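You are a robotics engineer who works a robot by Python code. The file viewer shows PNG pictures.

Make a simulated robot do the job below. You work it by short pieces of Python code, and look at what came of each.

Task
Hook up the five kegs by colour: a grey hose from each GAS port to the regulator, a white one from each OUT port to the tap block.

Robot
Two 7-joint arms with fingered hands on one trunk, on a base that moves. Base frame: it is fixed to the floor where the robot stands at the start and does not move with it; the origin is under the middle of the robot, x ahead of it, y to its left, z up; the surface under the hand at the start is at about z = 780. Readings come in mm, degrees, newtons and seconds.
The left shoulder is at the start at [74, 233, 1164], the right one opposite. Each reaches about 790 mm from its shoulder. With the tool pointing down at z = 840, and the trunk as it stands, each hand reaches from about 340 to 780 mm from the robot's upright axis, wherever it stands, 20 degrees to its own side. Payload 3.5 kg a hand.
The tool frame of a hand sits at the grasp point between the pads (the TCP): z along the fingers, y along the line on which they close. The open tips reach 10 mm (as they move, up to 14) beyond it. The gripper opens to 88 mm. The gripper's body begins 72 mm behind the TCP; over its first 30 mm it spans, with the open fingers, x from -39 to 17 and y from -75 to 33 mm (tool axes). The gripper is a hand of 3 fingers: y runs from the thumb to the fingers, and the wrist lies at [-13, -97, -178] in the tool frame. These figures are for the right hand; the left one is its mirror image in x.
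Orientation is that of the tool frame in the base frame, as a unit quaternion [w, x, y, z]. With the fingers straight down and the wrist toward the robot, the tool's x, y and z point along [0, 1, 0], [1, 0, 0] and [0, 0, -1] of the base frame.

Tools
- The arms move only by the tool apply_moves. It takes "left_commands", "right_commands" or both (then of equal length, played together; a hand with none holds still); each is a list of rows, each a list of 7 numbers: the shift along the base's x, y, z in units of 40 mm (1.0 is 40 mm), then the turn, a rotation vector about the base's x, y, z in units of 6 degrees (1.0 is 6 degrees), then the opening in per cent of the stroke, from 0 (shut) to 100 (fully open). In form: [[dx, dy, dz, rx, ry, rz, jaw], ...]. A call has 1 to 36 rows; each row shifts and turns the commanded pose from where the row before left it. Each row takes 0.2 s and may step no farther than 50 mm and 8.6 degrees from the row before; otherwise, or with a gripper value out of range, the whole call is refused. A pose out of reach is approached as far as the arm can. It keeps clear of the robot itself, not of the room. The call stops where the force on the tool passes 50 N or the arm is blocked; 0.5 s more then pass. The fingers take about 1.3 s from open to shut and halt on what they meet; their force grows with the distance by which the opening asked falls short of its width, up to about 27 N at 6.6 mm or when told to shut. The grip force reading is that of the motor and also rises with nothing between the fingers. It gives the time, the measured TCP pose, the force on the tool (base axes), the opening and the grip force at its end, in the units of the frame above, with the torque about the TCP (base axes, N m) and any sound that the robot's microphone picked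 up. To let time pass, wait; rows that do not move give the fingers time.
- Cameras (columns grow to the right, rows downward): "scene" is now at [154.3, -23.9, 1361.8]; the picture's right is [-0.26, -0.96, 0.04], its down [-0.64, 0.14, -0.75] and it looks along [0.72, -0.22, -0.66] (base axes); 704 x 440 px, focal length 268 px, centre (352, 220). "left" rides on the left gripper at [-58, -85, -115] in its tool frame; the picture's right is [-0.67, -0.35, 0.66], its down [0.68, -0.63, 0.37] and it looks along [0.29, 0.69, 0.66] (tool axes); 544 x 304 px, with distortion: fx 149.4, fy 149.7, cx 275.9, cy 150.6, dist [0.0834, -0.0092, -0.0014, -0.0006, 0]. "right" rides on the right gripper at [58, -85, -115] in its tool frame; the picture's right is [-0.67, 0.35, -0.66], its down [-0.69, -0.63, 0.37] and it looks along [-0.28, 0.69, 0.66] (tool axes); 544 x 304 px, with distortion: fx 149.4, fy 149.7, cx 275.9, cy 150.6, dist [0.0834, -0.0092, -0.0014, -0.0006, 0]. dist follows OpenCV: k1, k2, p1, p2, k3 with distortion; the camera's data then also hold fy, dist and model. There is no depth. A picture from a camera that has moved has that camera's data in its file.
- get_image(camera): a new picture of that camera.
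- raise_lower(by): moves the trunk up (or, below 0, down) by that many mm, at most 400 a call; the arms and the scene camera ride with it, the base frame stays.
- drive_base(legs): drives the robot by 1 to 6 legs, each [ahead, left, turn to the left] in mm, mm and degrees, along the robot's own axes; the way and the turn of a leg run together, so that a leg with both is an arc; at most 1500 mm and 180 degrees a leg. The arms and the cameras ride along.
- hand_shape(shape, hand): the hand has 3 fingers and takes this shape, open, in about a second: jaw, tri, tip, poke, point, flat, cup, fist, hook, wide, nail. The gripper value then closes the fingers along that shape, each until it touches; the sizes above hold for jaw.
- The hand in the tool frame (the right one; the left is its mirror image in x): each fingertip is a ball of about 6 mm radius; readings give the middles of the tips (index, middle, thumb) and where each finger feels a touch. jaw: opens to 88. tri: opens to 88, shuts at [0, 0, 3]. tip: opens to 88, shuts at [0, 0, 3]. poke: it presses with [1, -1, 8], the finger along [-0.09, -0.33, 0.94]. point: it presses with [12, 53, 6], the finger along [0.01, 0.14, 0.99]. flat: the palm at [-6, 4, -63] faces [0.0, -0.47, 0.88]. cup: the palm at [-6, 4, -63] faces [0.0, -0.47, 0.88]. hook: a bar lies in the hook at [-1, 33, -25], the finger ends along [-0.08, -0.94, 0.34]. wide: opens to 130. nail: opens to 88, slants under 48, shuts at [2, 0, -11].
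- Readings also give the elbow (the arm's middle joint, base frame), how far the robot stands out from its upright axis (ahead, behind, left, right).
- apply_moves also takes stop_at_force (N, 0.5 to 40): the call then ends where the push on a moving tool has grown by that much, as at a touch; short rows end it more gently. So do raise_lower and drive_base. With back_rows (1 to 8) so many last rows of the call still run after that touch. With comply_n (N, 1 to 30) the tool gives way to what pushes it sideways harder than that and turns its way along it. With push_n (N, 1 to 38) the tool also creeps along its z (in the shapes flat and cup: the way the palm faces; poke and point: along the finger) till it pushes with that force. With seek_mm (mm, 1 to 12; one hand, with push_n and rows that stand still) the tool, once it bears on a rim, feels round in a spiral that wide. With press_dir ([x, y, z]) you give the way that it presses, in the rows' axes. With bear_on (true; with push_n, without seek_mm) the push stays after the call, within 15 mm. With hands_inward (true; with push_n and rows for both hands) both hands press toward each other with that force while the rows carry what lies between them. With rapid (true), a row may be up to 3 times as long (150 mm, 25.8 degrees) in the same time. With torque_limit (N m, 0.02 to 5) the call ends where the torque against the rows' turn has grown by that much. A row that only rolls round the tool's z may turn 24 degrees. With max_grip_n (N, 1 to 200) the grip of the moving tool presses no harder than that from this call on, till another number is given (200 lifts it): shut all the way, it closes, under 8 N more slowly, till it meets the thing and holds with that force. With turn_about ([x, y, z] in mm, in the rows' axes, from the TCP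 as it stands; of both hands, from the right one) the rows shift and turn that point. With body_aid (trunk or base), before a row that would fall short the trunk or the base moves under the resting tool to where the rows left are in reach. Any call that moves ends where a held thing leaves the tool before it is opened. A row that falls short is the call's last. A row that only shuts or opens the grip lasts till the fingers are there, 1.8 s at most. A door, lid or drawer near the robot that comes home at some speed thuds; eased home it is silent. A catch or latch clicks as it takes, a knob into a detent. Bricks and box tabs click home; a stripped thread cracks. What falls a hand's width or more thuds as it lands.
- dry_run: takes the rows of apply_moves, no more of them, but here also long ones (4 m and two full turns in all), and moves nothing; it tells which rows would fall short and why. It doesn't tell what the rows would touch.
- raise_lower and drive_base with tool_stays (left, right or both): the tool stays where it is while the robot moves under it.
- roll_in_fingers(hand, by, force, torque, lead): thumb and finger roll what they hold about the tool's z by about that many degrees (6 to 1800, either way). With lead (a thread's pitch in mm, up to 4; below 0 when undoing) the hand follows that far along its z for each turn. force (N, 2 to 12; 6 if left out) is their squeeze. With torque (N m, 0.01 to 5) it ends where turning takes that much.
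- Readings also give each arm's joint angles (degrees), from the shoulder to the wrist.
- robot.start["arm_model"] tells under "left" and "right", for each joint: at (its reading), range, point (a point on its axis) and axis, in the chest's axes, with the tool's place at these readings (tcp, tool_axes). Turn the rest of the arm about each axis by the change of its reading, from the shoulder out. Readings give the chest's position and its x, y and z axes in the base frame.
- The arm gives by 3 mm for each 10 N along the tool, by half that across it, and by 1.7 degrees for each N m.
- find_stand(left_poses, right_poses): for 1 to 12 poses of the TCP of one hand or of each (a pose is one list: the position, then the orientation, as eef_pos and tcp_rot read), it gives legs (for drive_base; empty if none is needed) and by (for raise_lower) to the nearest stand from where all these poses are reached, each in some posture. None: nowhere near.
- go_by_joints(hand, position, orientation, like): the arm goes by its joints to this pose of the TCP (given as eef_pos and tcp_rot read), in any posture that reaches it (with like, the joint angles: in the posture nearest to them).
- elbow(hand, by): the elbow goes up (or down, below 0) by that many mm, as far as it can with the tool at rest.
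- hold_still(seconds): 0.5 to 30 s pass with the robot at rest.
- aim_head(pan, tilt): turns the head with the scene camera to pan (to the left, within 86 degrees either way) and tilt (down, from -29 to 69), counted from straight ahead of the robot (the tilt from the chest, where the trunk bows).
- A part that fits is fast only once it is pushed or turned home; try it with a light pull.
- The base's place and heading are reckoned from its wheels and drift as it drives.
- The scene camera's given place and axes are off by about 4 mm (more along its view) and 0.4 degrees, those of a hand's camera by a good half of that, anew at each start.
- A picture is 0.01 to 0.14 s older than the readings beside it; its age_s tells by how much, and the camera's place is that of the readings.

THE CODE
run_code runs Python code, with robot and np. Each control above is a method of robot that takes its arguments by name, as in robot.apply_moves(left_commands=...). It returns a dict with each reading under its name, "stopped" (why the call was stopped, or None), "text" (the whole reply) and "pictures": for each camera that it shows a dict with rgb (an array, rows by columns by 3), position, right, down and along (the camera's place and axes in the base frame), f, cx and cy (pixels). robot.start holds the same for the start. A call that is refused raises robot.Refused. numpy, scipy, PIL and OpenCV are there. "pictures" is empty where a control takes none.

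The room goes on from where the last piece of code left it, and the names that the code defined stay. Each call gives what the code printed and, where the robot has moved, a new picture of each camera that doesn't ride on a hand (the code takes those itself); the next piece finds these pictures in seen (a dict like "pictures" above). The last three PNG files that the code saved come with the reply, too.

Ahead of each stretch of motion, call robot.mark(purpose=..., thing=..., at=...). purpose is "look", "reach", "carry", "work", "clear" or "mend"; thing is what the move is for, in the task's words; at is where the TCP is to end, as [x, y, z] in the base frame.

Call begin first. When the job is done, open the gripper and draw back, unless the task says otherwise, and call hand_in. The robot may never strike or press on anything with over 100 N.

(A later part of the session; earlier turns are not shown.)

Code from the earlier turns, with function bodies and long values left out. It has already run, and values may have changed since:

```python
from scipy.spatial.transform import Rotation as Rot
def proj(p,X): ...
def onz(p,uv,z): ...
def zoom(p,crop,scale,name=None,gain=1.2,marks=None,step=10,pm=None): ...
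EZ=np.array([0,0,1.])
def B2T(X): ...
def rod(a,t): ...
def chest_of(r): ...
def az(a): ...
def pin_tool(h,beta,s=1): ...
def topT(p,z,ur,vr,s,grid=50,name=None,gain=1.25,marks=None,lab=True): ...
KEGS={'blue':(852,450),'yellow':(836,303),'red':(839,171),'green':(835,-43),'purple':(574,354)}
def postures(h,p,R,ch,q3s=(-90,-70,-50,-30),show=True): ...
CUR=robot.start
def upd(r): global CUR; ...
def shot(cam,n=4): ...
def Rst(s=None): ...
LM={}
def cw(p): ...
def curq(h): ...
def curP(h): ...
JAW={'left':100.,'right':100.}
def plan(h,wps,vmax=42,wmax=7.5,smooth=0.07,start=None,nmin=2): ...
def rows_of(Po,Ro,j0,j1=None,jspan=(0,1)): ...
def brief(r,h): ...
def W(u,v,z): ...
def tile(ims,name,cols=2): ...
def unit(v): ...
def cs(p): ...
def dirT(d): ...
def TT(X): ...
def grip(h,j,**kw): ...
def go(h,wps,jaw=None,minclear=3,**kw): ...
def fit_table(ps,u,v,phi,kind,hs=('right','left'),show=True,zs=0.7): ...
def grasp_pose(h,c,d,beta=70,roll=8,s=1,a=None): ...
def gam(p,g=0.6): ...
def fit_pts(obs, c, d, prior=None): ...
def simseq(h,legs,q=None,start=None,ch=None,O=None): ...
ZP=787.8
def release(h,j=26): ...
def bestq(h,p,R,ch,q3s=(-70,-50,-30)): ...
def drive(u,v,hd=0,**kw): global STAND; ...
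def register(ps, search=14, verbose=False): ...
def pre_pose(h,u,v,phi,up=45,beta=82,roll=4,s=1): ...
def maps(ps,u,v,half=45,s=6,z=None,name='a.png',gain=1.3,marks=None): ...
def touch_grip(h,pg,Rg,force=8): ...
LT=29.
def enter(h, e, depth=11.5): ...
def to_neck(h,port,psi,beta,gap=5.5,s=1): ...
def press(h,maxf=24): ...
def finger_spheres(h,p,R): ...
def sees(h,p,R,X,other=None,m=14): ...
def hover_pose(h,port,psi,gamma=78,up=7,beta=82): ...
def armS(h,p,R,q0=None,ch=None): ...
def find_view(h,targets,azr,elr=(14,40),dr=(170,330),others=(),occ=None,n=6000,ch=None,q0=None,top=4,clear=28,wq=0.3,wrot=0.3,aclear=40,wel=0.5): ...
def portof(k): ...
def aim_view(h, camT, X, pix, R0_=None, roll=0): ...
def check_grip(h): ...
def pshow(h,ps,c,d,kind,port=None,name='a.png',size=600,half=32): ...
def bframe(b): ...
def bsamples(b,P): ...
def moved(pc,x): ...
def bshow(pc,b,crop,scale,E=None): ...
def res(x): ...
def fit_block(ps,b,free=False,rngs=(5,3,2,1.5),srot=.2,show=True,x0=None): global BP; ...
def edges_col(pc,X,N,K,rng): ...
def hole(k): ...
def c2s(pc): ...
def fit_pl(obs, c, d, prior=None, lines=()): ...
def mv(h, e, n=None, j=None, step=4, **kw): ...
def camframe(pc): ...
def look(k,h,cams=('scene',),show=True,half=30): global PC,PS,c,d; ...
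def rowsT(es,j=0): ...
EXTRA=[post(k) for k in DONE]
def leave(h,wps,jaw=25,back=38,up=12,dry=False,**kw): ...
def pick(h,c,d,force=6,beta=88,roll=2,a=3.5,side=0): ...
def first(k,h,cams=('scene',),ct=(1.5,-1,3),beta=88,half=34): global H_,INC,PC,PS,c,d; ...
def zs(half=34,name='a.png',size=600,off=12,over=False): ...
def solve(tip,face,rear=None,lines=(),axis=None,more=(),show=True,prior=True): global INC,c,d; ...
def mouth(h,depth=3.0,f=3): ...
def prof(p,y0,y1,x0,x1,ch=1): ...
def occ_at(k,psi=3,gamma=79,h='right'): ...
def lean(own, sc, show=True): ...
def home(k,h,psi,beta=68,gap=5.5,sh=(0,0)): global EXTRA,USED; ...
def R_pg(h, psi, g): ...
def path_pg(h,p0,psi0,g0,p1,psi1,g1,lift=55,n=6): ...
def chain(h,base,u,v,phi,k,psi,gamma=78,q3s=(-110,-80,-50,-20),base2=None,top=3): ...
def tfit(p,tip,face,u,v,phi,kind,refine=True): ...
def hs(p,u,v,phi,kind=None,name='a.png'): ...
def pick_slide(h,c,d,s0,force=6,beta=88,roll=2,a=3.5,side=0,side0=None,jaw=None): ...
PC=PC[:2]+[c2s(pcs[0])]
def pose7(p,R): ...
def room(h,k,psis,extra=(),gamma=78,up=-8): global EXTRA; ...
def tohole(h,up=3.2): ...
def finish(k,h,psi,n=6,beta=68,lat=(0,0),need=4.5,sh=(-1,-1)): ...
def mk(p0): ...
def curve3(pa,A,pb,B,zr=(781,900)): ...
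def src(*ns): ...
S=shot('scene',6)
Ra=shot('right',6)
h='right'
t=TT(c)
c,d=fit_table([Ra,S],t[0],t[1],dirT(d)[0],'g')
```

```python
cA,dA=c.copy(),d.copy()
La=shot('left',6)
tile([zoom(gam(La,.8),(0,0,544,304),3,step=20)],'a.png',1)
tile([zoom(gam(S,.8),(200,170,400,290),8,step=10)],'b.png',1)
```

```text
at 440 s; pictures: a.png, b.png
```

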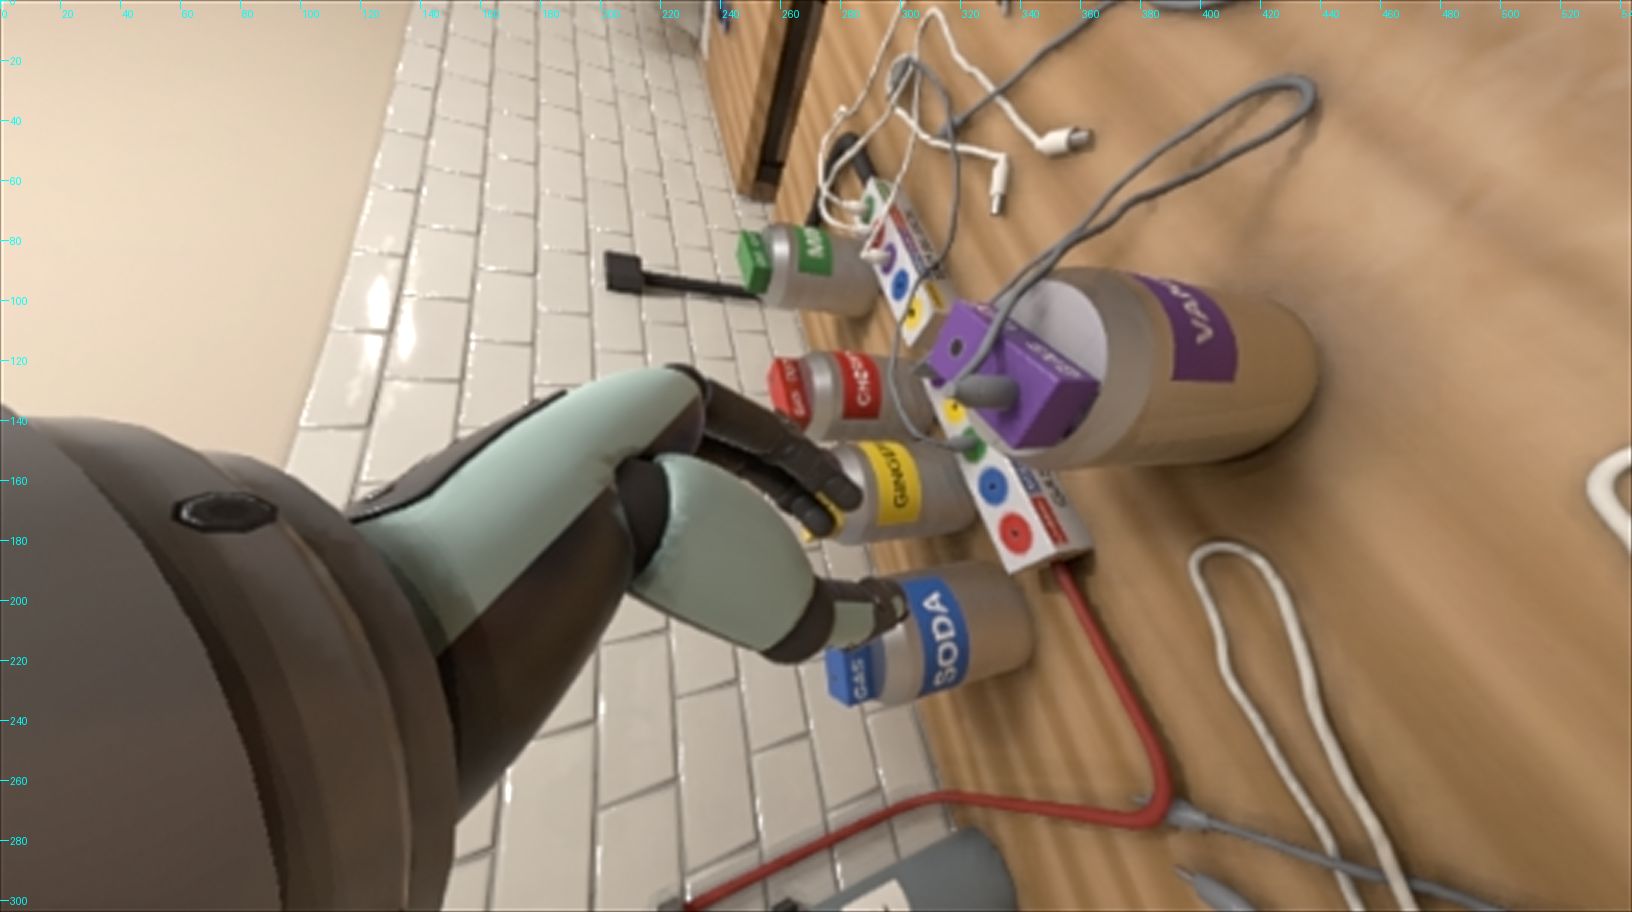

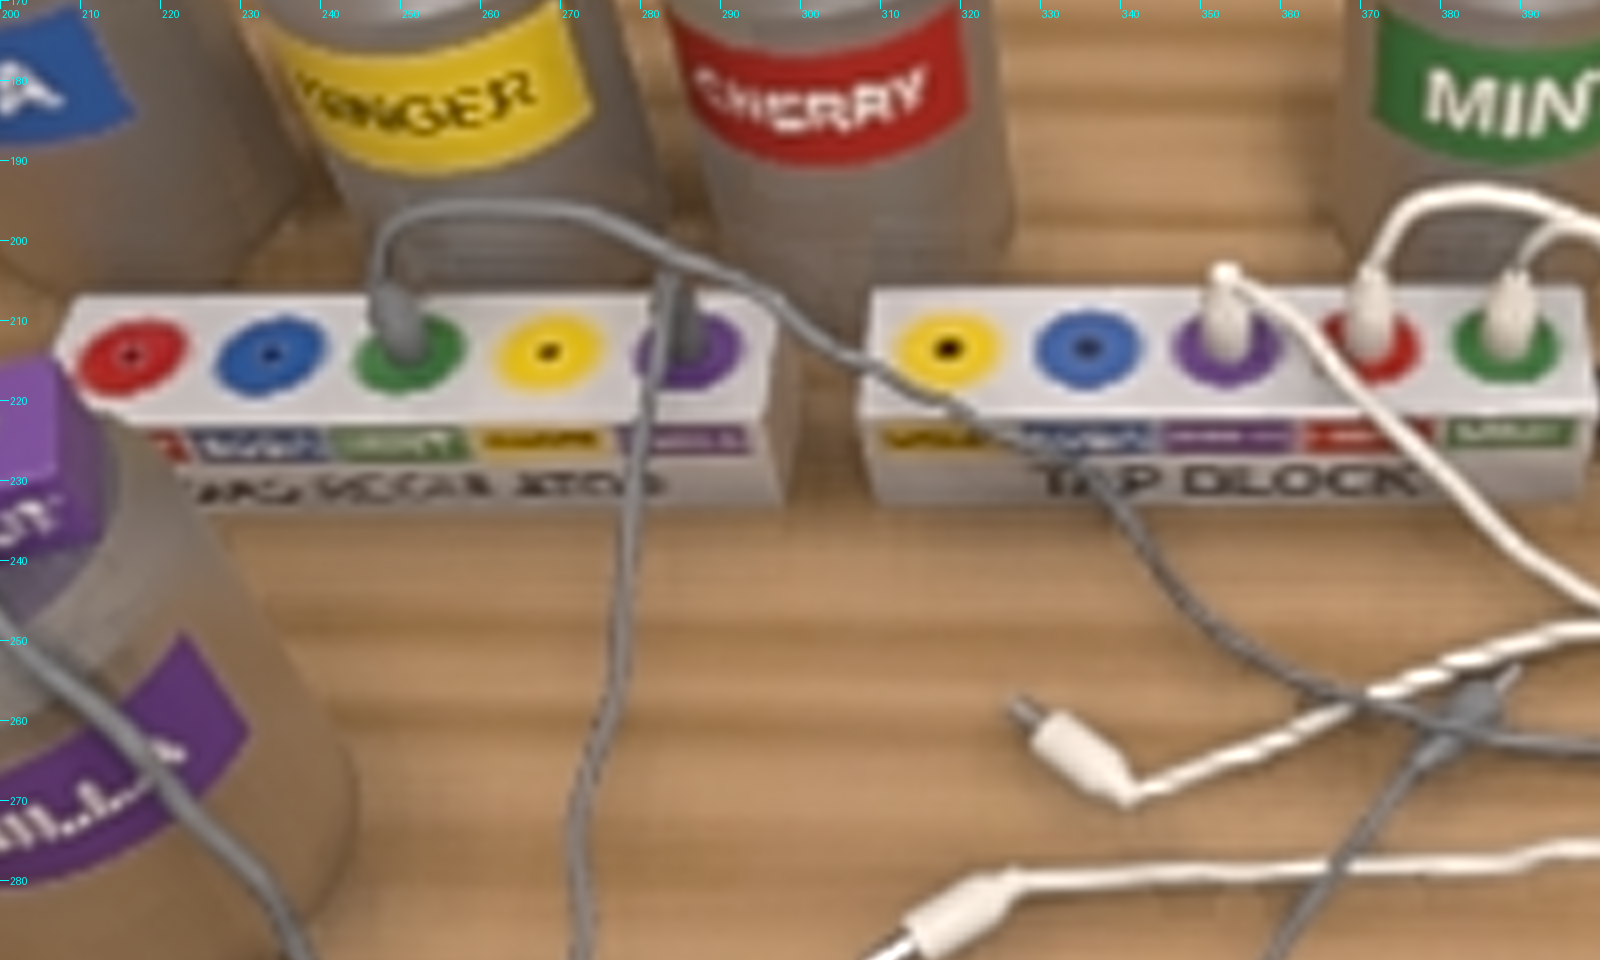

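```python
A=[(247.5,202),(250,197.5),(256,195.8),(264,195.6),(272,196.5),(280,200),(290,204.5),(298,209),(305,214),(318,220),(330,226),(338,232),(345,243),(355,252),(366,257)]
B=[(318,147.5),(311,147),(305,143.5),(300,136),(298,127),(299,118),(299.5,108),(302,100),(306,93),(312,88),(316,80),(318,70),(319,58),(319,48),(317,36),(313,27),(306,21)]
o=curve3(cs(S),A,cs(La),B,zr=(781,960))
```

```text
(247.5, 202) [[734.0, 305.0, 874.0], [669.0, 268.0, 942.0], [668.0, 268.0, 943.0]]
(250, 197.5) [[736.0, 295.0, 888.0], [735.0, 295.0, 890.0], [729.0, 291.0, 896.0], [695.0, 273.0, 930.0], [694.0, 273.0, 930.0], [693.0, 272.0, 932.0], [692.0, 272.0, 932.0]]
(256, 195.8) [[747.0, 284.0, 883.0], [746.0, 284.0, 884.0], [744.0, 283.0, 886.0], [743.0, 282.0, 887.0], [742.0, 282.0, 888.0], [741.0, 281.0, 890.0], [739.0, 280.0, 891.0], [738.0, 280.0, 892.0], [737.0, 279.0, 894.0], [736.0, 278.0, 894.0], [734.0, 278.0, 896.0], [733.0, 277.0, 897.0], [731.0, 276.0, 900.0], [728.0, 275.0, 902.0], [720.0, 271.0, 910.0], [719.0, 270.0, 911.0], [718.0, 269.0, 912.0], [717.0, 269.0, 914.0], [716.0, 268.0, 914.0], [715.0, 268.0, 916.0], [713.0, 267.0, 917.0], [712.0, 266.0, 918.0]]
(264, 195.6) [[766.0, 273.0, 865.0], [765.0, 272.0, 866.0], [764.0, 271.0, 868.0], [762.0, 271.0, 869.0], [761.0, 270.0, 870.0], [760.0, 270.0, 872.0], [758.0, 269.0, 873.0], [757.0, 268.0, 874.0], [755.0, 267.0, 876.0], [752.0, 266.0, 878.0], [751.0, 266.0, 880.0], [747.0, 264.0, 884.0], [743.0, 262.0, 888.0], [734.0, 258.0, 896.0], [732.0, 257.0, 899.0], [730.0, 256.0, 900.0], [729.0, 256.0, 902.0], [728.0, 255.0, 903.0], [727.0, 254.0, 904.0], [724.0, 253.0, 906.0], [722.0, 252.0, 909.0]]
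(272, 196.5) [[788.0, 262.0, 840.0], [733.0, 238.0, 895.0], [730.0, 237.0, 898.0], [729.0, 237.0, 898.0]]
(280, 200) [[818.0, 254.0, 795.0], [723.0, 217.0, 892.0]]
(290, 204.5) [[713.0, 193.0, 886.0], [712.0, 192.0, 888.0]]
(298, 209) [[704.0, 173.0, 880.0]]
(305, 214) [[695.0, 156.0, 872.0]]
(318, 220) [[697.0, 127.0, 847.0]]
(330, 226) [[701.0, 99.0, 818.0]]
(338, 232) [[697.0, 79.0, 796.0]]
(345, 243) [[664.0, 60.0, 793.0], [663.0, 60.0, 794.0], [661.0, 60.0, 796.0]]
(355, 252) [[632.0, 34.0, 798.0], [631.0, 35.0, 800.0], [630.0, 35.0, 802.0]]
(366, 257) [[619.0, 8.0, 796.0], [618.0, 8.0, 798.0], [617.0, 8.0, 800.0], [616.0, 8.0, 801.0], [615.0, 8.0, 803.0], [614.0, 8.0, 805.0], [612.0, 8.0, 807.0], [570.0, 12.0, 874.0], [570.0, 12.0, 876.0], [569.0, 12.0, 876.0]]
at 440 s; pictures: none, as the robot has not moved
```

```python
c,d=cA,dA
pg,Rg,ct,dt=grasp_pose(h,c,d,beta=88,roll=2,a=3.5); dd=unit(d*np.array([1,1,0]))
pp=pg+14*dd+np.array([0,0,28])
go(h,[(pp,Rg)],jaw=24,dry=True,minclear=-99)
print(bestq(h,pp,Rg,chest_of(CUR),q3s=(-95,-80,-65,-50,-30)))
print(robot.dry_run(right_commands=rows_of(*plan(h,[(pp,Rg)]),24))['text'])
```

```text
4 rows {'qend': array([  41.,   25.,  -57.,  119.,   74., -162.,  170.]), 'err': 0.019, 'marg': 2, 'clear': (49, 'table', 2)} every row is in reach
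['[79, 35, -95, 120, 173, 128, -85] m-8 c49', '[79, 35, -95, 120, 84, -128, -174] m-1 c49', '[64, 35, -80, 120, 150, 144, -111] m14 c49', '[64, 35, -80, 120, 84, -144, -177] m-4 c49', '[48, 30, -65, 120, 122, 158, -141] m5 c49', '[48, 30, -65, 120, 81, -158, 178] m-5 c49', '[33, 19, -50, 119, 101, 160, -165] m4 c49', '[33, 19, -50, 119, 61, -160, 156] m4 c49', '[10, -9, -30, 118, 95, 124, -174] m-1 c49', '[10, -9, -30, 118, 2, -124, 93] m13 c49']
every row is in reach
right fingertips at the last pose, as now bent (base frame): [[478.0, -243.0, 816.0], [467.0, -251.0, 816.0], [451.0, -216.0, 815.0]]
at 440 s; pictures: scene
```

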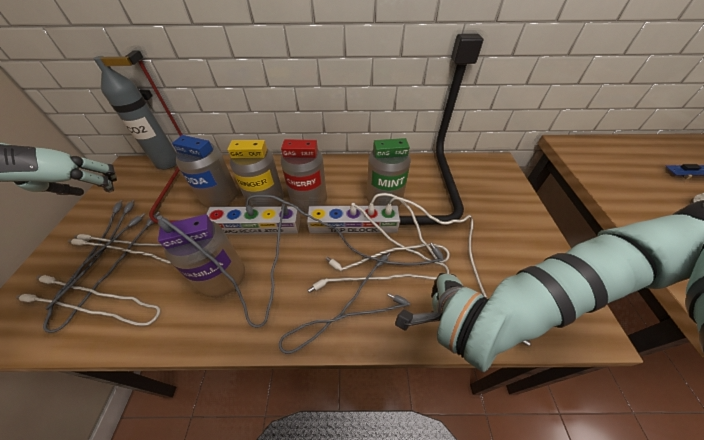

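```python
print({k:v for k,v in [(i,j['range']) for i,j in enumerate(robot.start['arm_model']['right']['joints'])]} if 'joints' in robot.start['arm_model']['right'] else robot.start['arm_model']['right'].keys())
p0,R0_=curP(h)
Q=postures(h,p0,R0_,chest_of(CUR),q3s=(-95,-70,-50,-40,-30,-20))
for q in Q:
    if q[5]<0:
        print(q.round(0)); simseq(h,[('pre',[(pp,Rg)]),('down',[(pg,Rg)])],q=q)
```

```text
dict_keys(['at', 'range', 'point', 'axis', 'slides', 'tcp', 'tool_axes'])
    [ 78.  55. -95. 143. 169. 123. -93.] m-4 elbow [ 426. -375. 1120.] clear 94 table 2
    [  78.   55.  -95.  143.   74. -123.  172.] m0 elbow [ 426. -375. 1121.] clear 94 table 2
    [  53.   52.  -70.  143.  148.  140. -125.] m0 elbow [ 376. -393. 1027.] clear 94 table 2
    [  53.   52.  -70.  143.   76. -140.  164.] m0 elbow [ 376. -393. 1027.] clear 94 table 2
    [  33.   41.  -50.  142.  124.  154. -159.] m1 elbow [ 313. -372.  941.] clear 94 table 2
    [  33.   41.  -50.  142.   74. -154.  151.] m1 elbow [ 313. -372.  941.] clear 94 table 2
    [  22.   31.  -40.  142.  110.  156. -178.] m-6 elbow [ 267. -335.  894.] clear 94 table 2
    [  22.   31.  -40.  142.   65. -156.  136.] m2 elbow [ 267. -335.  894.] clear 94 table 2
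    [ 11.  14. -30. 141. 104. 147. 167.] m2 elbow [ 207. -261.  854.] clear 94 table 2
    [  11.   14.  -30.  141.   42. -147.  105.] m2 elbow [ 207. -261.  854.] clear 94 table 2
    [ -2. -16. -20. 140. 104. 119. 154.] m3 elbow [ 139. -115.  862.] clear 94 table 2
    [  -2.  -16.  -20.  141.    6. -119.   55.] m3 elbow [ 139. -116.  861.] clear 94 table 2
[  78.   55.  -95.  143.   74. -123.  172.]
pre 4 {'qend': array([  41.,   25.,  -57.,  119.,   74., -162.,  170.]), 'err': 0.0, 'marg': 2, 'clear': (49, 'table', 2)}
down 3 {'qend': array([  42.,   30.,  -64.,  119.,   66., -149.,  166.]), 'err': 0.0, 'marg': 3, 'clear': (21, 'table', 2)}
[  53.   52.  -70.  143.   76. -140.  164.]
pre 4 {'qend': array([  41.,   25.,  -57.,  119.,   74., -162.,  170.]), 'err': 0.0, 'marg': 2, 'clear': (48, 'table', 2)}
down 3 {'qend': array([  42.,   30.,  -64.,  119.,   66., -149.,  166.]), 'err': 0.0, 'marg': 3, 'clear': (21, 'table', 2)}
[  33.   41.  -50.  142.   74. -154.  151.]
pre 4 {'qend': array([  37.,   23.,  -54.,  119.,   69., -162.,  165.]), 'err': 0.0, 'marg': 2, 'clear': (49, 'table', 2)}
down 3 {'qend': array([  39.,   29.,  -61.,  119.,   63., -149.,  163.]), 'err': 0.0, 'marg': 6, 'clear': (21, 'table', 2)}
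[  22.   31.  -40.  142.   65. -156.  136.]
pre 4 {'qend': array([  29.,   16.,  -47.,  119.,   53., -157.,  148.]), 'err': 0.0, 'marg': 5, 'clear': (49, 'table', 2)}
down 3 {'qend': array([  30.,   22.,  -52.,  118.,   51., -148.,  149.]), 'err': 0.0, 'marg': 10, 'clear': (21, 'table', 2)}
[  11.   14.  -30.  141.   42. -147.  105.]
pre 4 {'qend': array([  20.,    5.,  -38.,  118.,   27., -142.,  120.]), 'err': 0.0, 'marg': 6, 'clear': (49, 'table', 2)}
down 3 {'qend': array([  18.,   10.,  -41.,  118.,   26., -136.,  121.]), 'err': 0.0, 'marg': 23, 'clear': (21, 'table', 2)}
[  -2.  -16.  -20.  141.    6. -119.   55.]
pre 4 {'qend': array([   4.,  -20.,  -25.,  118.,  -14., -111.,   76.]), 'err': 0.0, 'marg': 3, 'clear': (49, 'table', 2)}
down 3 {'qend': array([   1.,  -16.,  -26.,  117.,  -13., -106.,   78.]), 'err': 0.0, 'marg': 4, 'clear': (21, 'table', 2)}
at 440 s; pictures: none, as the robot has not moved
```

```python
def carry_w(p0,psi0,pts): return [(p0+np.array([0,0,30]),R_pg(h,psi0,0))]+[(W(*p),R_pg(h,a,g)) for p,a,g in pts]
ph,Rh=hover_pose(h,portof('Ryellow'),6,gamma=79,up=8,beta=88)
print(TT(ph))
for ph_ in (64,68,72,76):
    d2=Rst().T@az(ph_); pg,Rg,ct,dt=grasp_pose(h,cA,d2,beta=88,roll=2,a=3.5); pp=pg+13*d2+np.array([0,0,24])
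    print(ph_); simseq(h,[('pre',[(pp,Rg)]),('down',[(pg,Rg)]),('carry',carry_w(pg,ph_-180,[((545,20,880),-80,15),((590,130,895),-40,45),((640,235,885),-2,72),((680,258,870),6,79)])+[(ph,Rh)])])
    print(robot.dry_run(right_commands=rows_of(*plan(h,[(pp,Rg),(pg,Rg)]),24))['text'].split('\n')[0])
```

```text
[734.6 263.1 867.1]
64
pre 4 {'qend': array([  60.,   36.,  -79.,  122.,   74., -137.,  170.]), 'err': 0.0, 'marg': 2, 'clear': (45, 'table', 2)}
down 3 {'qend': array([  58.,   38.,  -81.,  121.,   67., -132.,  167.]), 'err': 0.0, 'marg': 3, 'clear': (21, 'table', 2)}
carry 23 {'qend': array([  89.,  -11., -118.,   36.,  -22.,  -35.,   78.]), 'err': 0.0, 'marg': 5, 'clear': (10, 'post0', 2)}
every row is in reach
68
pre 4 {'qend': array([  68.,   39.,  -87.,  123.,   71., -127.,  168.]), 'err': 0.0, 'marg': 2, 'clear': (45, 'table', 2)}
down 3 {'qend': array([  65.,   40.,  -89.,  122.,   65., -123.,  166.]), 'err': 0.0, 'marg': 5, 'clear': (21, 'table', 2)}
carry 22 {'qend': array([  90.,  -11., -121.,   36.,  -20.,  -36.,   80.]), 'err': 0.0, 'marg': 7, 'clear': (10, 'post0', 2)}
every row is in reach
72
pre 4 {'qend': array([  71.,   40.,  -90.,  124.,   68., -121.,  164.]), 'err': 0.0, 'marg': 2, 'clear': (45, 'table', 2)}
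down 3 {'qend': array([  68.,   41.,  -92.,  123.,   61., -117.,  162.]), 'err': 0.0, 'marg': 9, 'clear': (21, 'table', 2)}
carry 22 {'qend': array([  91.,  -11., -122.,   36.,  -19.,  -36.,   81.]), 'err': 0.0, 'marg': 11, 'clear': (10, 'post0', 2)}
every row is in reach
76
pre 4 {'qend': array([  73.,   42.,  -93.,  126.,   64., -115.,  160.]), 'err': 0.0, 'marg': 2, 'clear': (45, 'table', 2)}
down 3 {'qend': array([  70.,   43.,  -95.,  124.,   58., -112.,  158.]), 'err': 0.0, 'marg': 13, 'clear': (21, 'table', 2)}
carry 21 {'qend': array([  91.,  -12., -124.,   35.,  -18.,  -36.,   82.]), 'err': 0.0, 'marg': 11, 'clear': (10, 'post0', 2)}
every row is in reach
at 440 s; pictures: scene
```

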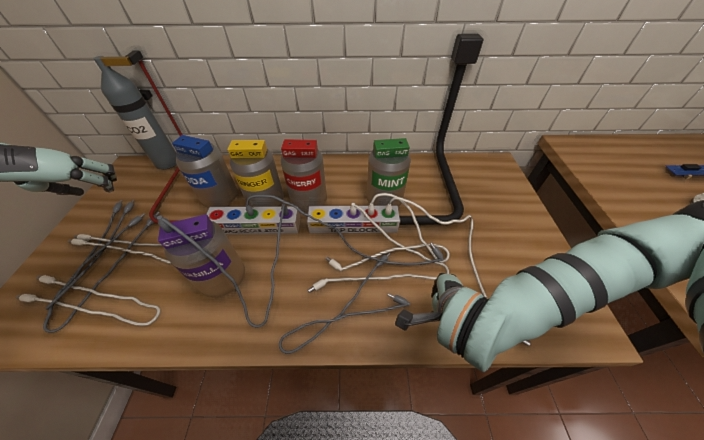

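```python
d2=Rst().T@az(70); pg,Rg,ct,dt=grasp_pose(h,cA,d2,beta=88,roll=2,a=3.5); pp=pg+13*d2+np.array([0,0,24])
robot.mark(purpose='reach',thing='grey hose plug for the ginger regulator port',at=[float(x) for x in pg])
go(h,[(pp,Rg)],jaw=25,vmax=25,minclear=-99); print(B2T(curP(h)[0]-pp), np.degrees(Rot.from_matrix(curP(h)[1]@Rg.T).magnitude()))
Ra=shot(h); t=TT(cA); c,d=fit_table([Ra],t[0],t[1],57,'g'); pshow(h,[Ra],c,d,'g',half=45)
```

```text
t 441.7 stop=None | T [515.9 -53.  813.9] F [ 0.4 -0.2 -0.2] w 21.1 gf 0.2 q [  76   39  -94  124   71 -120  169] || right joints allow a turn about the tool's z of: [0.0, -260.0]
[ 1.12  0.73 -0.57] 0.48012074257010484
fit [(25, 0.25)] sd [0.8 1.  0.7 2.6 2. ]
plug [511.3 -66.3 787.8] (61.1, -0.0)
at 442 s; pictures: scene, a.png
```

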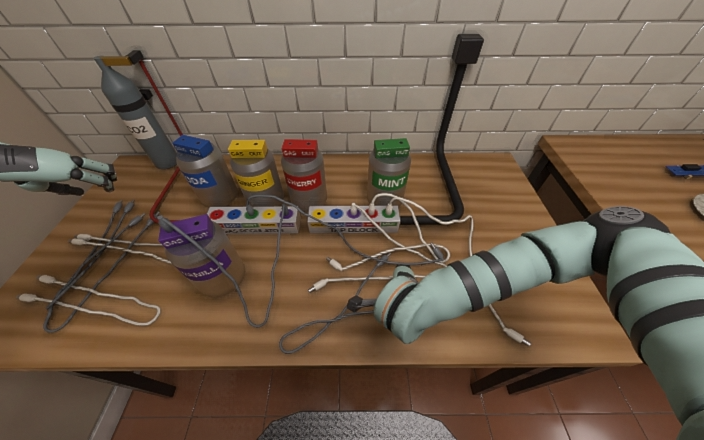

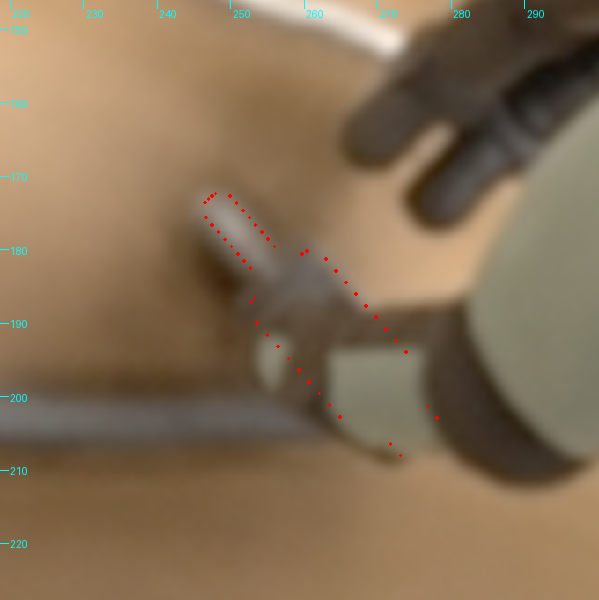

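```python
c=W(511,-65.2,ZP)
pick_slide(h,c,d2,13,side=1.0,side0=2.5,jaw=25)
grip(h,0,push_n=3,press_dir=[0,0,-1],max_grip_n=7); print(CUR[h+'_fingertips'])
Ra=shot(h); tile([zoom(gam(Ra,.8),(215,135,315,235),7,gain=1.25,step=5)],'a.png',1)
```

```text
t 442.7 stop=None | T [516.5 -55.9 799.8] F [ 0.5  0.3 -1.2] w 21.1 gf 0.0 q [  70   40  -92  123   66 -120  166] || right joints allow a turn about the tool's z of: [10.0, -270.0]
t 444.2 stop=stopped in row 5 (right hand): the force on the tool changed by as much as was asked; the commanded pose now lies on the row's line, as far along as the tool got | T [517.3 -55.1 792.3] F [0.2 0.4 1.5] w 21.1 gf 0.1 q [  65   39  -87  122   64 -122  162] || right joints allow a turn about the tool's z of: [10.0, -260.0] ; stopped in row 5 (right hand): the force on the tool changed by as much as was asked; the commanded pose now lies on the row's line, as far along as the tool got
off [-0.37  0.42  1.83]
t 445.7 stop=None | T [512.3 -69.5 794.1] F [-0.5  0.9  0. ] w 21.7 gf 0.1 q [  57   41  -81  124   61 -126  158] || right joints allow a turn about the tool's z of: [10.0, -260.0]
off [ 0.48 -2.32  3.63]
t 447.5 stop=None | T [512.7 -67.2 793.3] F [-0.   1.3  3.5] w 6.9 gf 7.5 q [  57   41  -81  124   61 -126  158] || right_touch: [[3.7, 4.8, 4.4], [-9.7, 5.0, 2.9], [-0.3, -9.1, 3.2]] ; right joints allow a turn about the tool's z of: [20.0, -260.0]
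[[5.2, 6.8, 2.6], [-10.1, 8.9, 2.2], [0.0, -11.4, 2.8]]
at 448 s; pictures: scene, a.png
```

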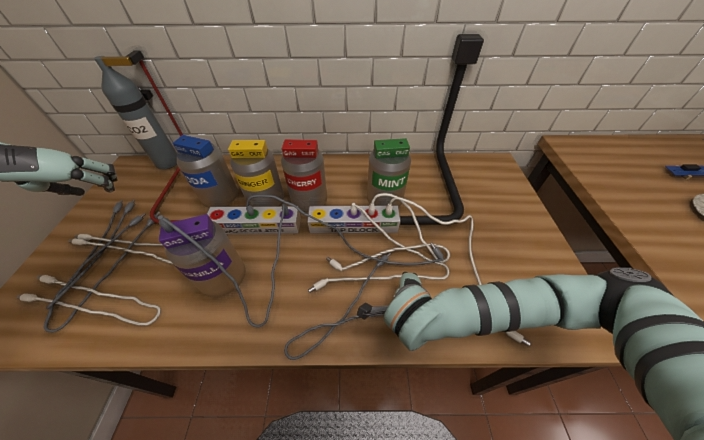

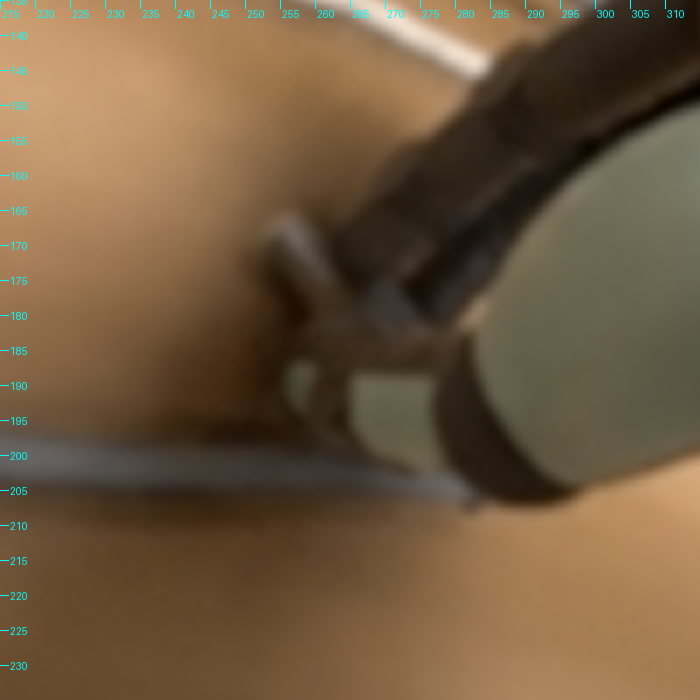

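```python
pp,RR=curP(h); pc=cs(Ra); dtl=pin_tool(h,88)
for x in(1.5,-4,-9): print(x,proj(pc,pp+RR@(np.array([x,-2,3])+LT*dtl))[0].round(1),proj(pc,pp+RR@(np.array([x,-2,3])-24*dtl))[0].round(1))
rear=pp+RR@(np.array([-8,-2,3])-24*dtl); Rz=rod(EZ,np.radians(-18)); p1=rear+Rz@(pp-rear)+.8*EZ; R1=Rz@RR
d3=unit((R1@dtl)*np.array([1,1,0])); p2=p1-8*d3
print(TT(p1),TT(p2)); print(robot.dry_run(right_commands=rows_of(*plan(h,[(p1,R1),(p2,R1)],vmax=8,wmax=5),0))['text'].split('\n')[0]); simseq(h,[('a',[(p1,R1),(p2,R1)])])
```

```text
1.5 [244.  159.1] [281.6 192.3]
-4 [248.2 162.9] [285.  195.4]
-9 [251.9 166.3] [288.  198.3]
[521.2 -72.5 794.1] [516.3 -78.9 794.1]
every row is in reach
a 5 {'qend': array([  40.,   30.,  -60.,  119.,   69., -154.,  170.]), 'err': 0.0, 'marg': 2, 'clear': (24, 'table', 2)}
at 448 s; pictures: scene
```

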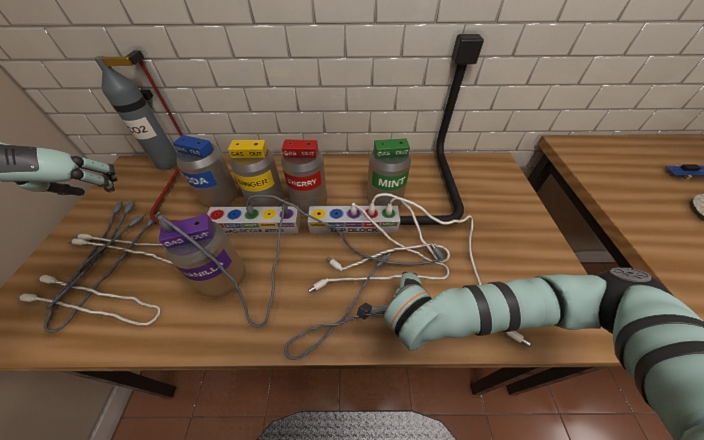

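```python
c,d=fit_pts([(cs(Ra),LT,(254.8,165.3),.6),(cs(Ra),-25,(283,205.5),1.)],W(511,-70,ZP),Rst().T@az(57),prior=lambda c,d:[(c[2]-ZP-.5)/.5,d[2]/.02])
print(TT(c),dirT(d),RR.T@(c-pp),RR.T@d)
print(TT(onz(cs(Ra),(220,200.5),784)),TT(onz(cs(Ra),(250,202),784)),TT(onz(cs(Ra),(275,204.5),786)))
pshow(h,[Ra],c,d,'g',half=45)
```

```text
res [-0.8 -1.   1.9  1.2]
[505.1 -74.8 788.1] (55.7, 0.8) [-9.85 -4.73  4.71] [0.97 0.25 0.03]
[481.1 -29.  784. ] [486.5 -55.9 784. ] [490.6 -83.4 786. ]
at 448 s; pictures: a.png
```

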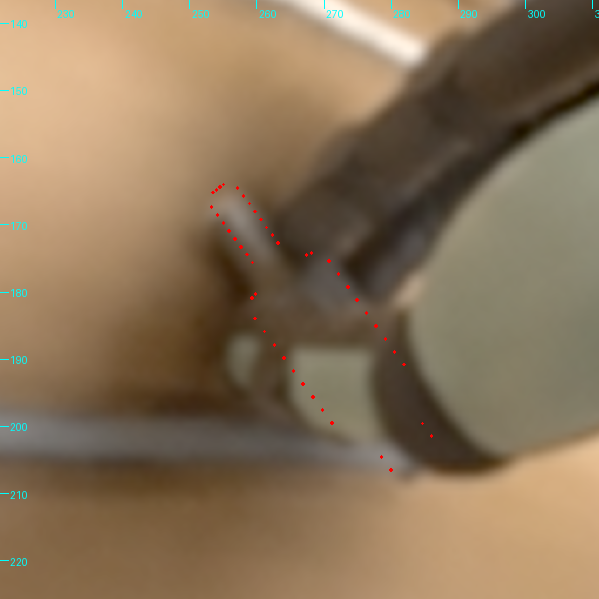

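```python
robot.mark(purpose='mend',thing='grey hose plug: take it in the middle',at=[float(x) for x in p2])
rear=c-24*d; p1=rear+Rz@(pp-rear); p1[2]=pp[2]+.6
go(h,[(p1,R1)],vmax=6,wmax=4,minclear=-99,check=False)
pq=curP(h)[0]; p2=pq-9*d3-2.0*unit(R1[:,1]*np.array([1,1,0])); p2[2]=pq[2]-.6
rows=[[0,0,0,0,0,0,20]]+rows_of(*plan(h,[(p2,R1)],vmax=4,start=(pq,R1)),20)
r=upd(robot.apply_moves(right_commands=rows)); JAW[h]=20; brief(r,h); print(B2T(curP(h)[0]-p2),CUR[h+'_fingertips'])
Ra=shot(h); tile([zoom(gam(Ra,.8),(215,135,315,235),7,gain=1.25,step=5)],'a.png',1)
```

```text
t 449.3 stop=None | T [519.4 -75.5 792.6] F [-1.3  0.8  2.6] w 6.9 gf 6.8 q [  42   30  -62  118   72 -154  173] || right_touch: [[3.7, 4.1, 3.9], [-9.2, 4.7, 2.8], [-0.5, -7.9, 2.7]] ; right joints allow a turn about the tool's z of: [0.0, -280.0]
t 451.6 stop=None | T [512.6 -80.9 792.7] F [-0.6 -0.1 -0.6] w 18.2 gf 0.1 q [  35   28  -56  120   65 -156  166] || right joints allow a turn about the tool's z of: [0.0, -280.0]
[0.34 0.51 0.7 ] [[5.7, 13.6, 2.2], [-9.9, 15.0, 4.1], [0.2, -15.7, 2.4]]
at 452 s; pictures: scene, a.png
```

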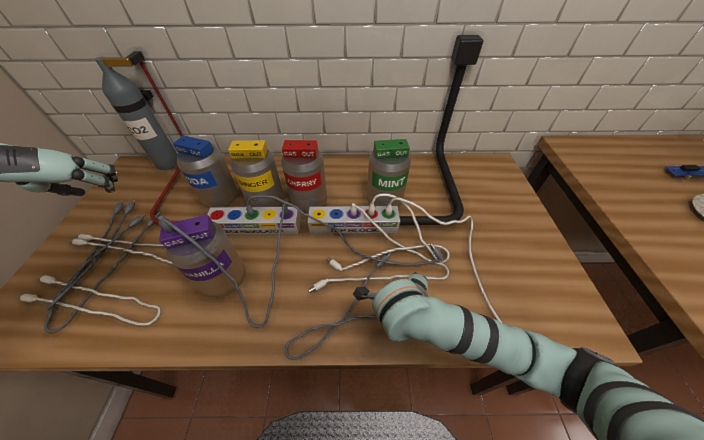

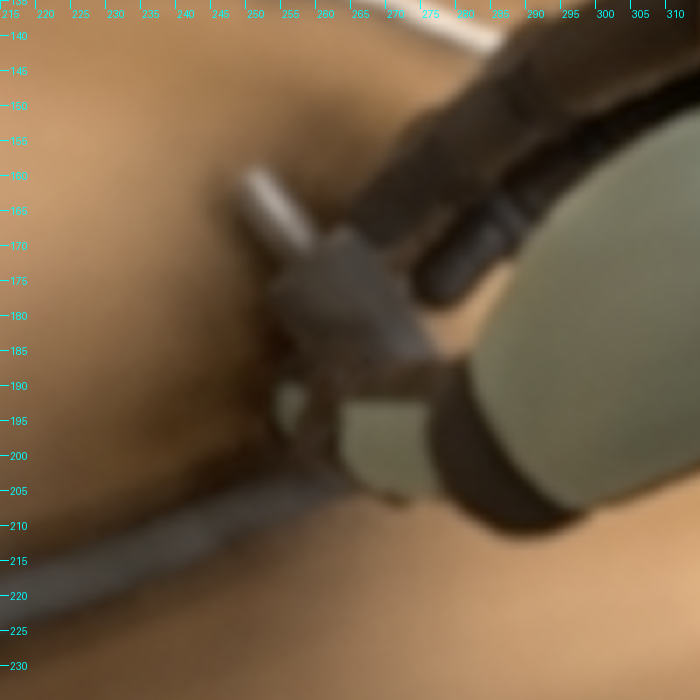

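```python
pp,RR=curP(h)
c,d=fit_pts([(cs(Ra),LT,(250.7,159.8),.6),(cs(Ra),13,(260,172),.6)],W(511,-80,ZP),Rst().T@az(45),prior=lambda c,d:[(c[2]-ZP)/.3,d[2]/.02])
print(TT(c),dirT(d),RR.T@(c-pp),RR.T@d)
e=(RR.T@(c-pp))[0]
if e<-2.5: mv(h,tuple(B2T(Rst()@d3)*(e+.5)),n=2)
grip(h,0,push_n=2.5,press_dir=[0,0,-1],max_grip_n=7); print(CUR[h+'_fingertips'])
Ra=shot(h); tile([zoom(gam(Ra,.8),(215,135,315,235),7,gain=1.25,step=5)],'a.png',1)
```

```text
res [-0.2 -0.2  0.2  0.2]
[508.7 -81.6 787.8] (38.4, -0.0) [-3.19 -2.8   4.7 ] [0.97 0.23 0.05]
ok [510.5 -83.8 793.1] F [-0.   0.1 -0.4] [[5.7, 13.6, 2.2], [-9.9, 15.0, 4.1], [0.2, -15.7, 2.4]] []
t 454.1 stop=None | T [511.3 -84.2 791.1] F [ 1.  -0.2  4.2] w 8.4 gf 7.6 q [  33   27  -54  120   62 -154  163] || right_touch: [[4.6, 5.8, 3.4], [-7.5, 4.7, 3.8], [-1.5, -8.3, 3.2]] ; right joints allow a turn about the tool's z of: [30.0, -290.0]
[[4.9, 9.8, 4.5], [-8.4, 7.8, 3.9], [-0.1, -14.4, 3.0]]
at 454 s; pictures: scene, a.png
```

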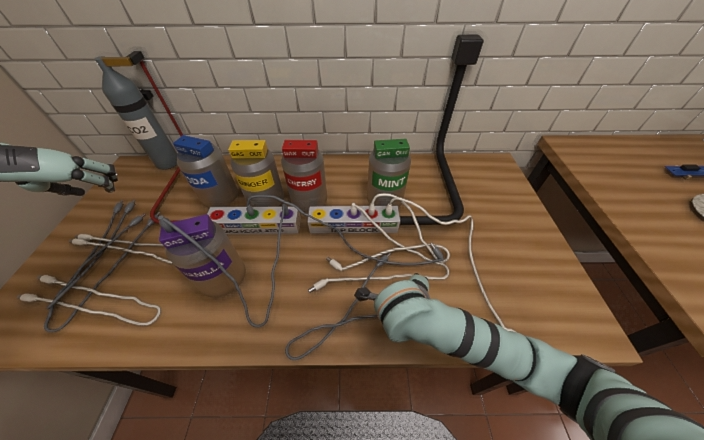

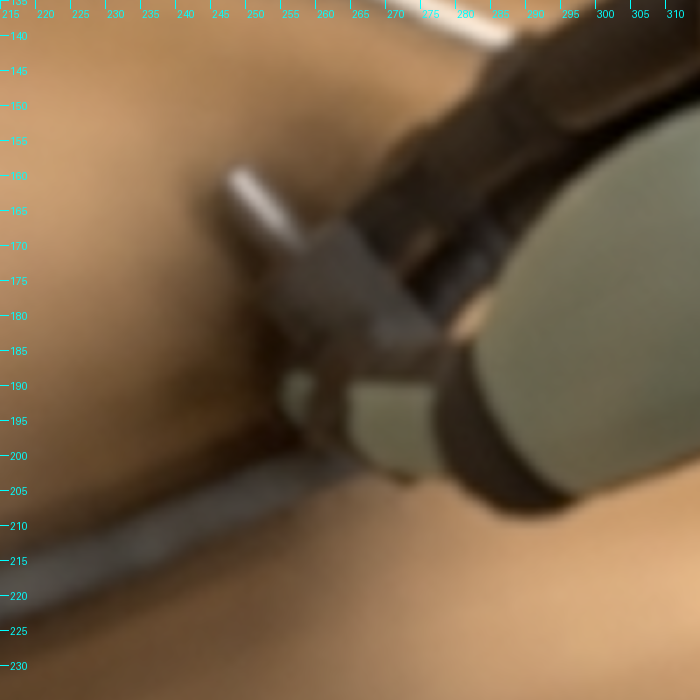

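```python
check_grip(h); k='Ryellow'
p0=curP(h)[0]
ph,Rh=hover_pose(h,portof(k),6,gamma=79,up=7,beta=88)
w=[(p0+np.array([0,0,25]),R_pg(h,-124,0))]+[(W(*p),R_pg(h,a,g)) for p,a,g in [((560,10,875),-88,14),((605,125,900),-44,44),((640,228,895),-4,72),((680,258,872),6,79)]]+[(ph,Rh)]
ok=go(h,w,dry=True,vmax=28)
robot.mark(purpose='carry',thing='grey hose plug to the ginger (yellow) regulator port',at=[float(x) for x in ph])
if ok:
    go(h,w,vmax=28); print(CUR[h+'_fingertips'])
    first(k,h,('scene','left'),ct=(0,-2,3),half=30)
```

```text
25 rows {'qend': array([  88.,  -10., -113.,   36.,  -25.,  -35.,   74.]), 'err': 0.0, 'marg': 3, 'clear': (10, 'post0', 2)} every row is in reach
t 460.0 stop=None | T [734.4 263.  865.6] F [ 0.1  0.  -0.3] w 6.3 gf 7.3 q [  85   -7 -104   40  -28  -34   66] || right_touch: [[5.8, 4.7, 3.7], [-8.4, 4.6, 3.2], [0.2, -9.9, 3.5]] ; right joints allow a turn about the tool's z of: [20.0, -20.0]
[[5.4, 9.3, 3.6], [-8.4, 7.8, 3.9], [-0.1, -14.4, 3.0]]
right 60 shift [ 0.3  2.1 -0.9] [-0.02  0.02 -0.02]
scene 51 shift [-0.8 -0.4  0.4] [ 0.06 -0.02 -0.04]
left 64 shift [-0.7  0.2 -1.6] [ 0.04  0.02 -0.03]
rms 0.21 [ 27.7  122.    17.6   21.17  -2.7  -20.95]
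right hole [239.  158.2] tip [244.8 162.6] face [256.8 173.1] rear [282.1 195.4]
scene hole [269.3 214.1] tip [268.7 212.3] face [267.2 207.6] rear [263.7 196. ]
left hole [318.3 135.4] tip [316.5 135.4] face [312.  135.9] rear [301.1 137.2]
at 460 s; pictures: scene, a.png
```

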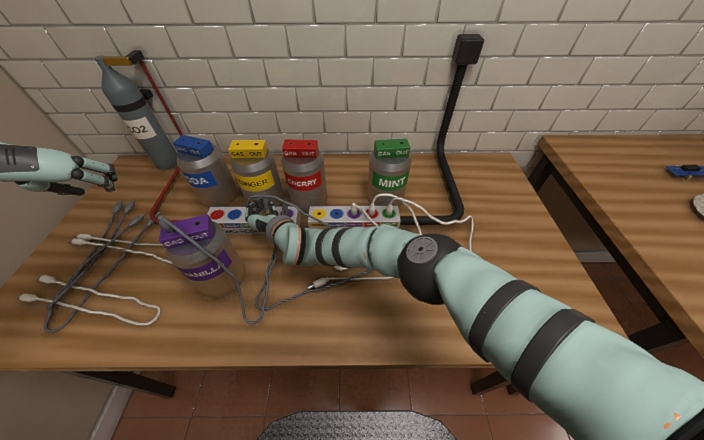

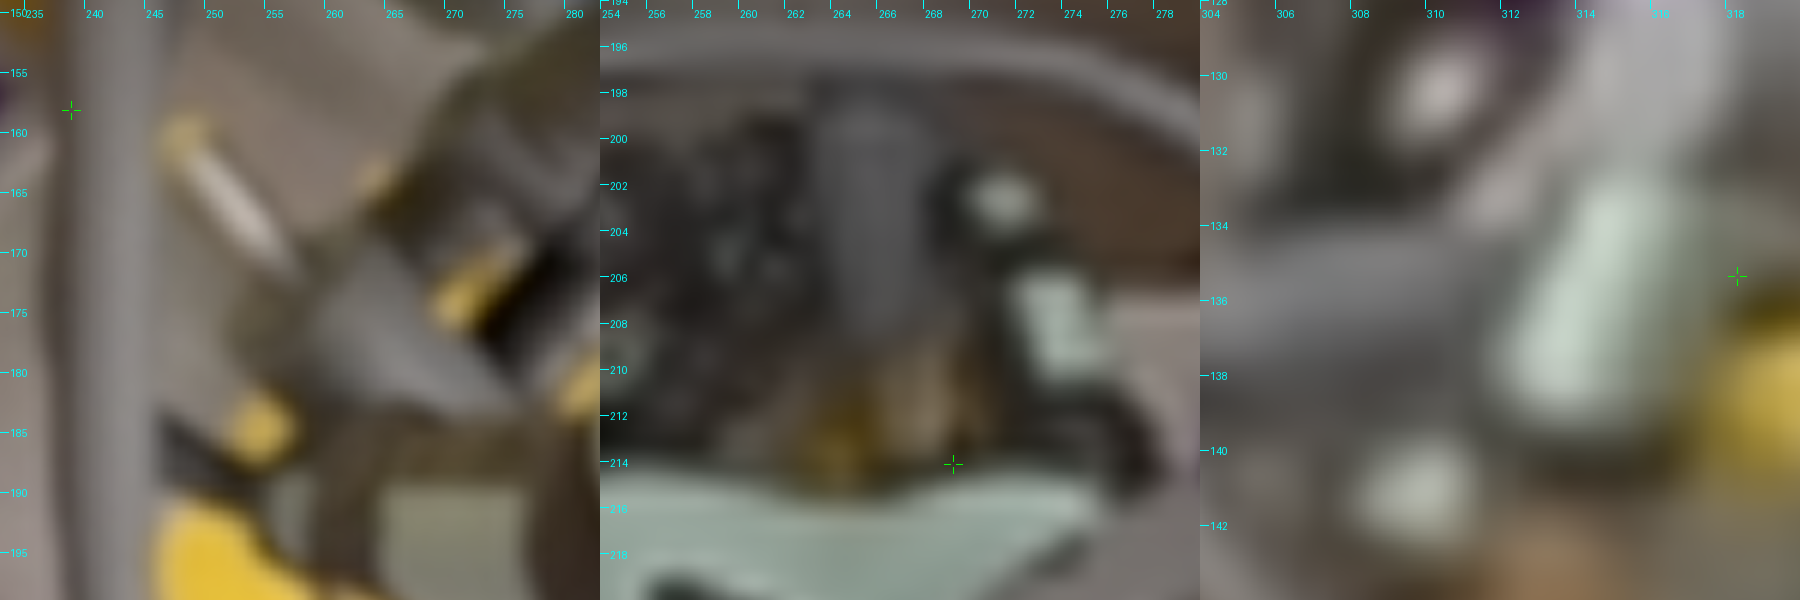

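```python
prof(PC[1],197,215,260,273)
tile([zoom(gam(PS[0],.8),(120,40,420,304),3,step=20),zoom(gam(PS[2],.8),(270,100,370,188),9,step=10)],'a.png',2)
```

```text
x     [260.5 261.5 262.5 263.5 264.5 265.5 266.5 267.5 268.5 269.5 270.5 271.5 272.5]
197.5 [62 62 61 49 52 56 54 56 58 54 50 54 61]
198.5 [60 62 60 46 55 63 58 52 52 52 50 49 48]
199.5 [36 29 35 55 69 77 72 66 52 50 52 50 51]
200.5 [40 31 31 54 64 69 66 66 58 48 49 50 49]
201.5 [46 35 30 53 62 71 69 66 48 32 53 73 58]
202.5 [ 36  28  35  50  60  69  70  61  32  38  92 122  98]
203.5 [37 27 45 46 60 68 70 61 32 30 62 95 78]
204.5 [41 26 31 39 59 64 67 60 34 30 38 42 35]
205.5 [35 48 38 36 55 63 67 59 44 38 32 28 48]
206.5 [ 37  38  36  30  50  60  66  60  53  43  38  51 108]
207.5 [ 40  34  28  31  46  60  64  58  57  53  36  46 103]
208.5 [32 31 33 38 45 54 57 55 61 52 33 35 80]
209.5 [34 36 42 44 44 46 56 64 71 45 31 30 60]
210.5 [40 40 52 47 44 48 66 71 78 48 36 30 40]
211.5 [38 52 58 50 46 46 66 76 86 61 44 32 30]
212.5 [63 61 58 52 48 47 67 82 88 50 48 32 30]
213.5 [68 60 56 61 64 50 56 67 65 33 42 38 37]
214.5 [68 62 56 57 64 46 39 46 53 62 76 88 88]
at 460 s; pictures: a.png
```

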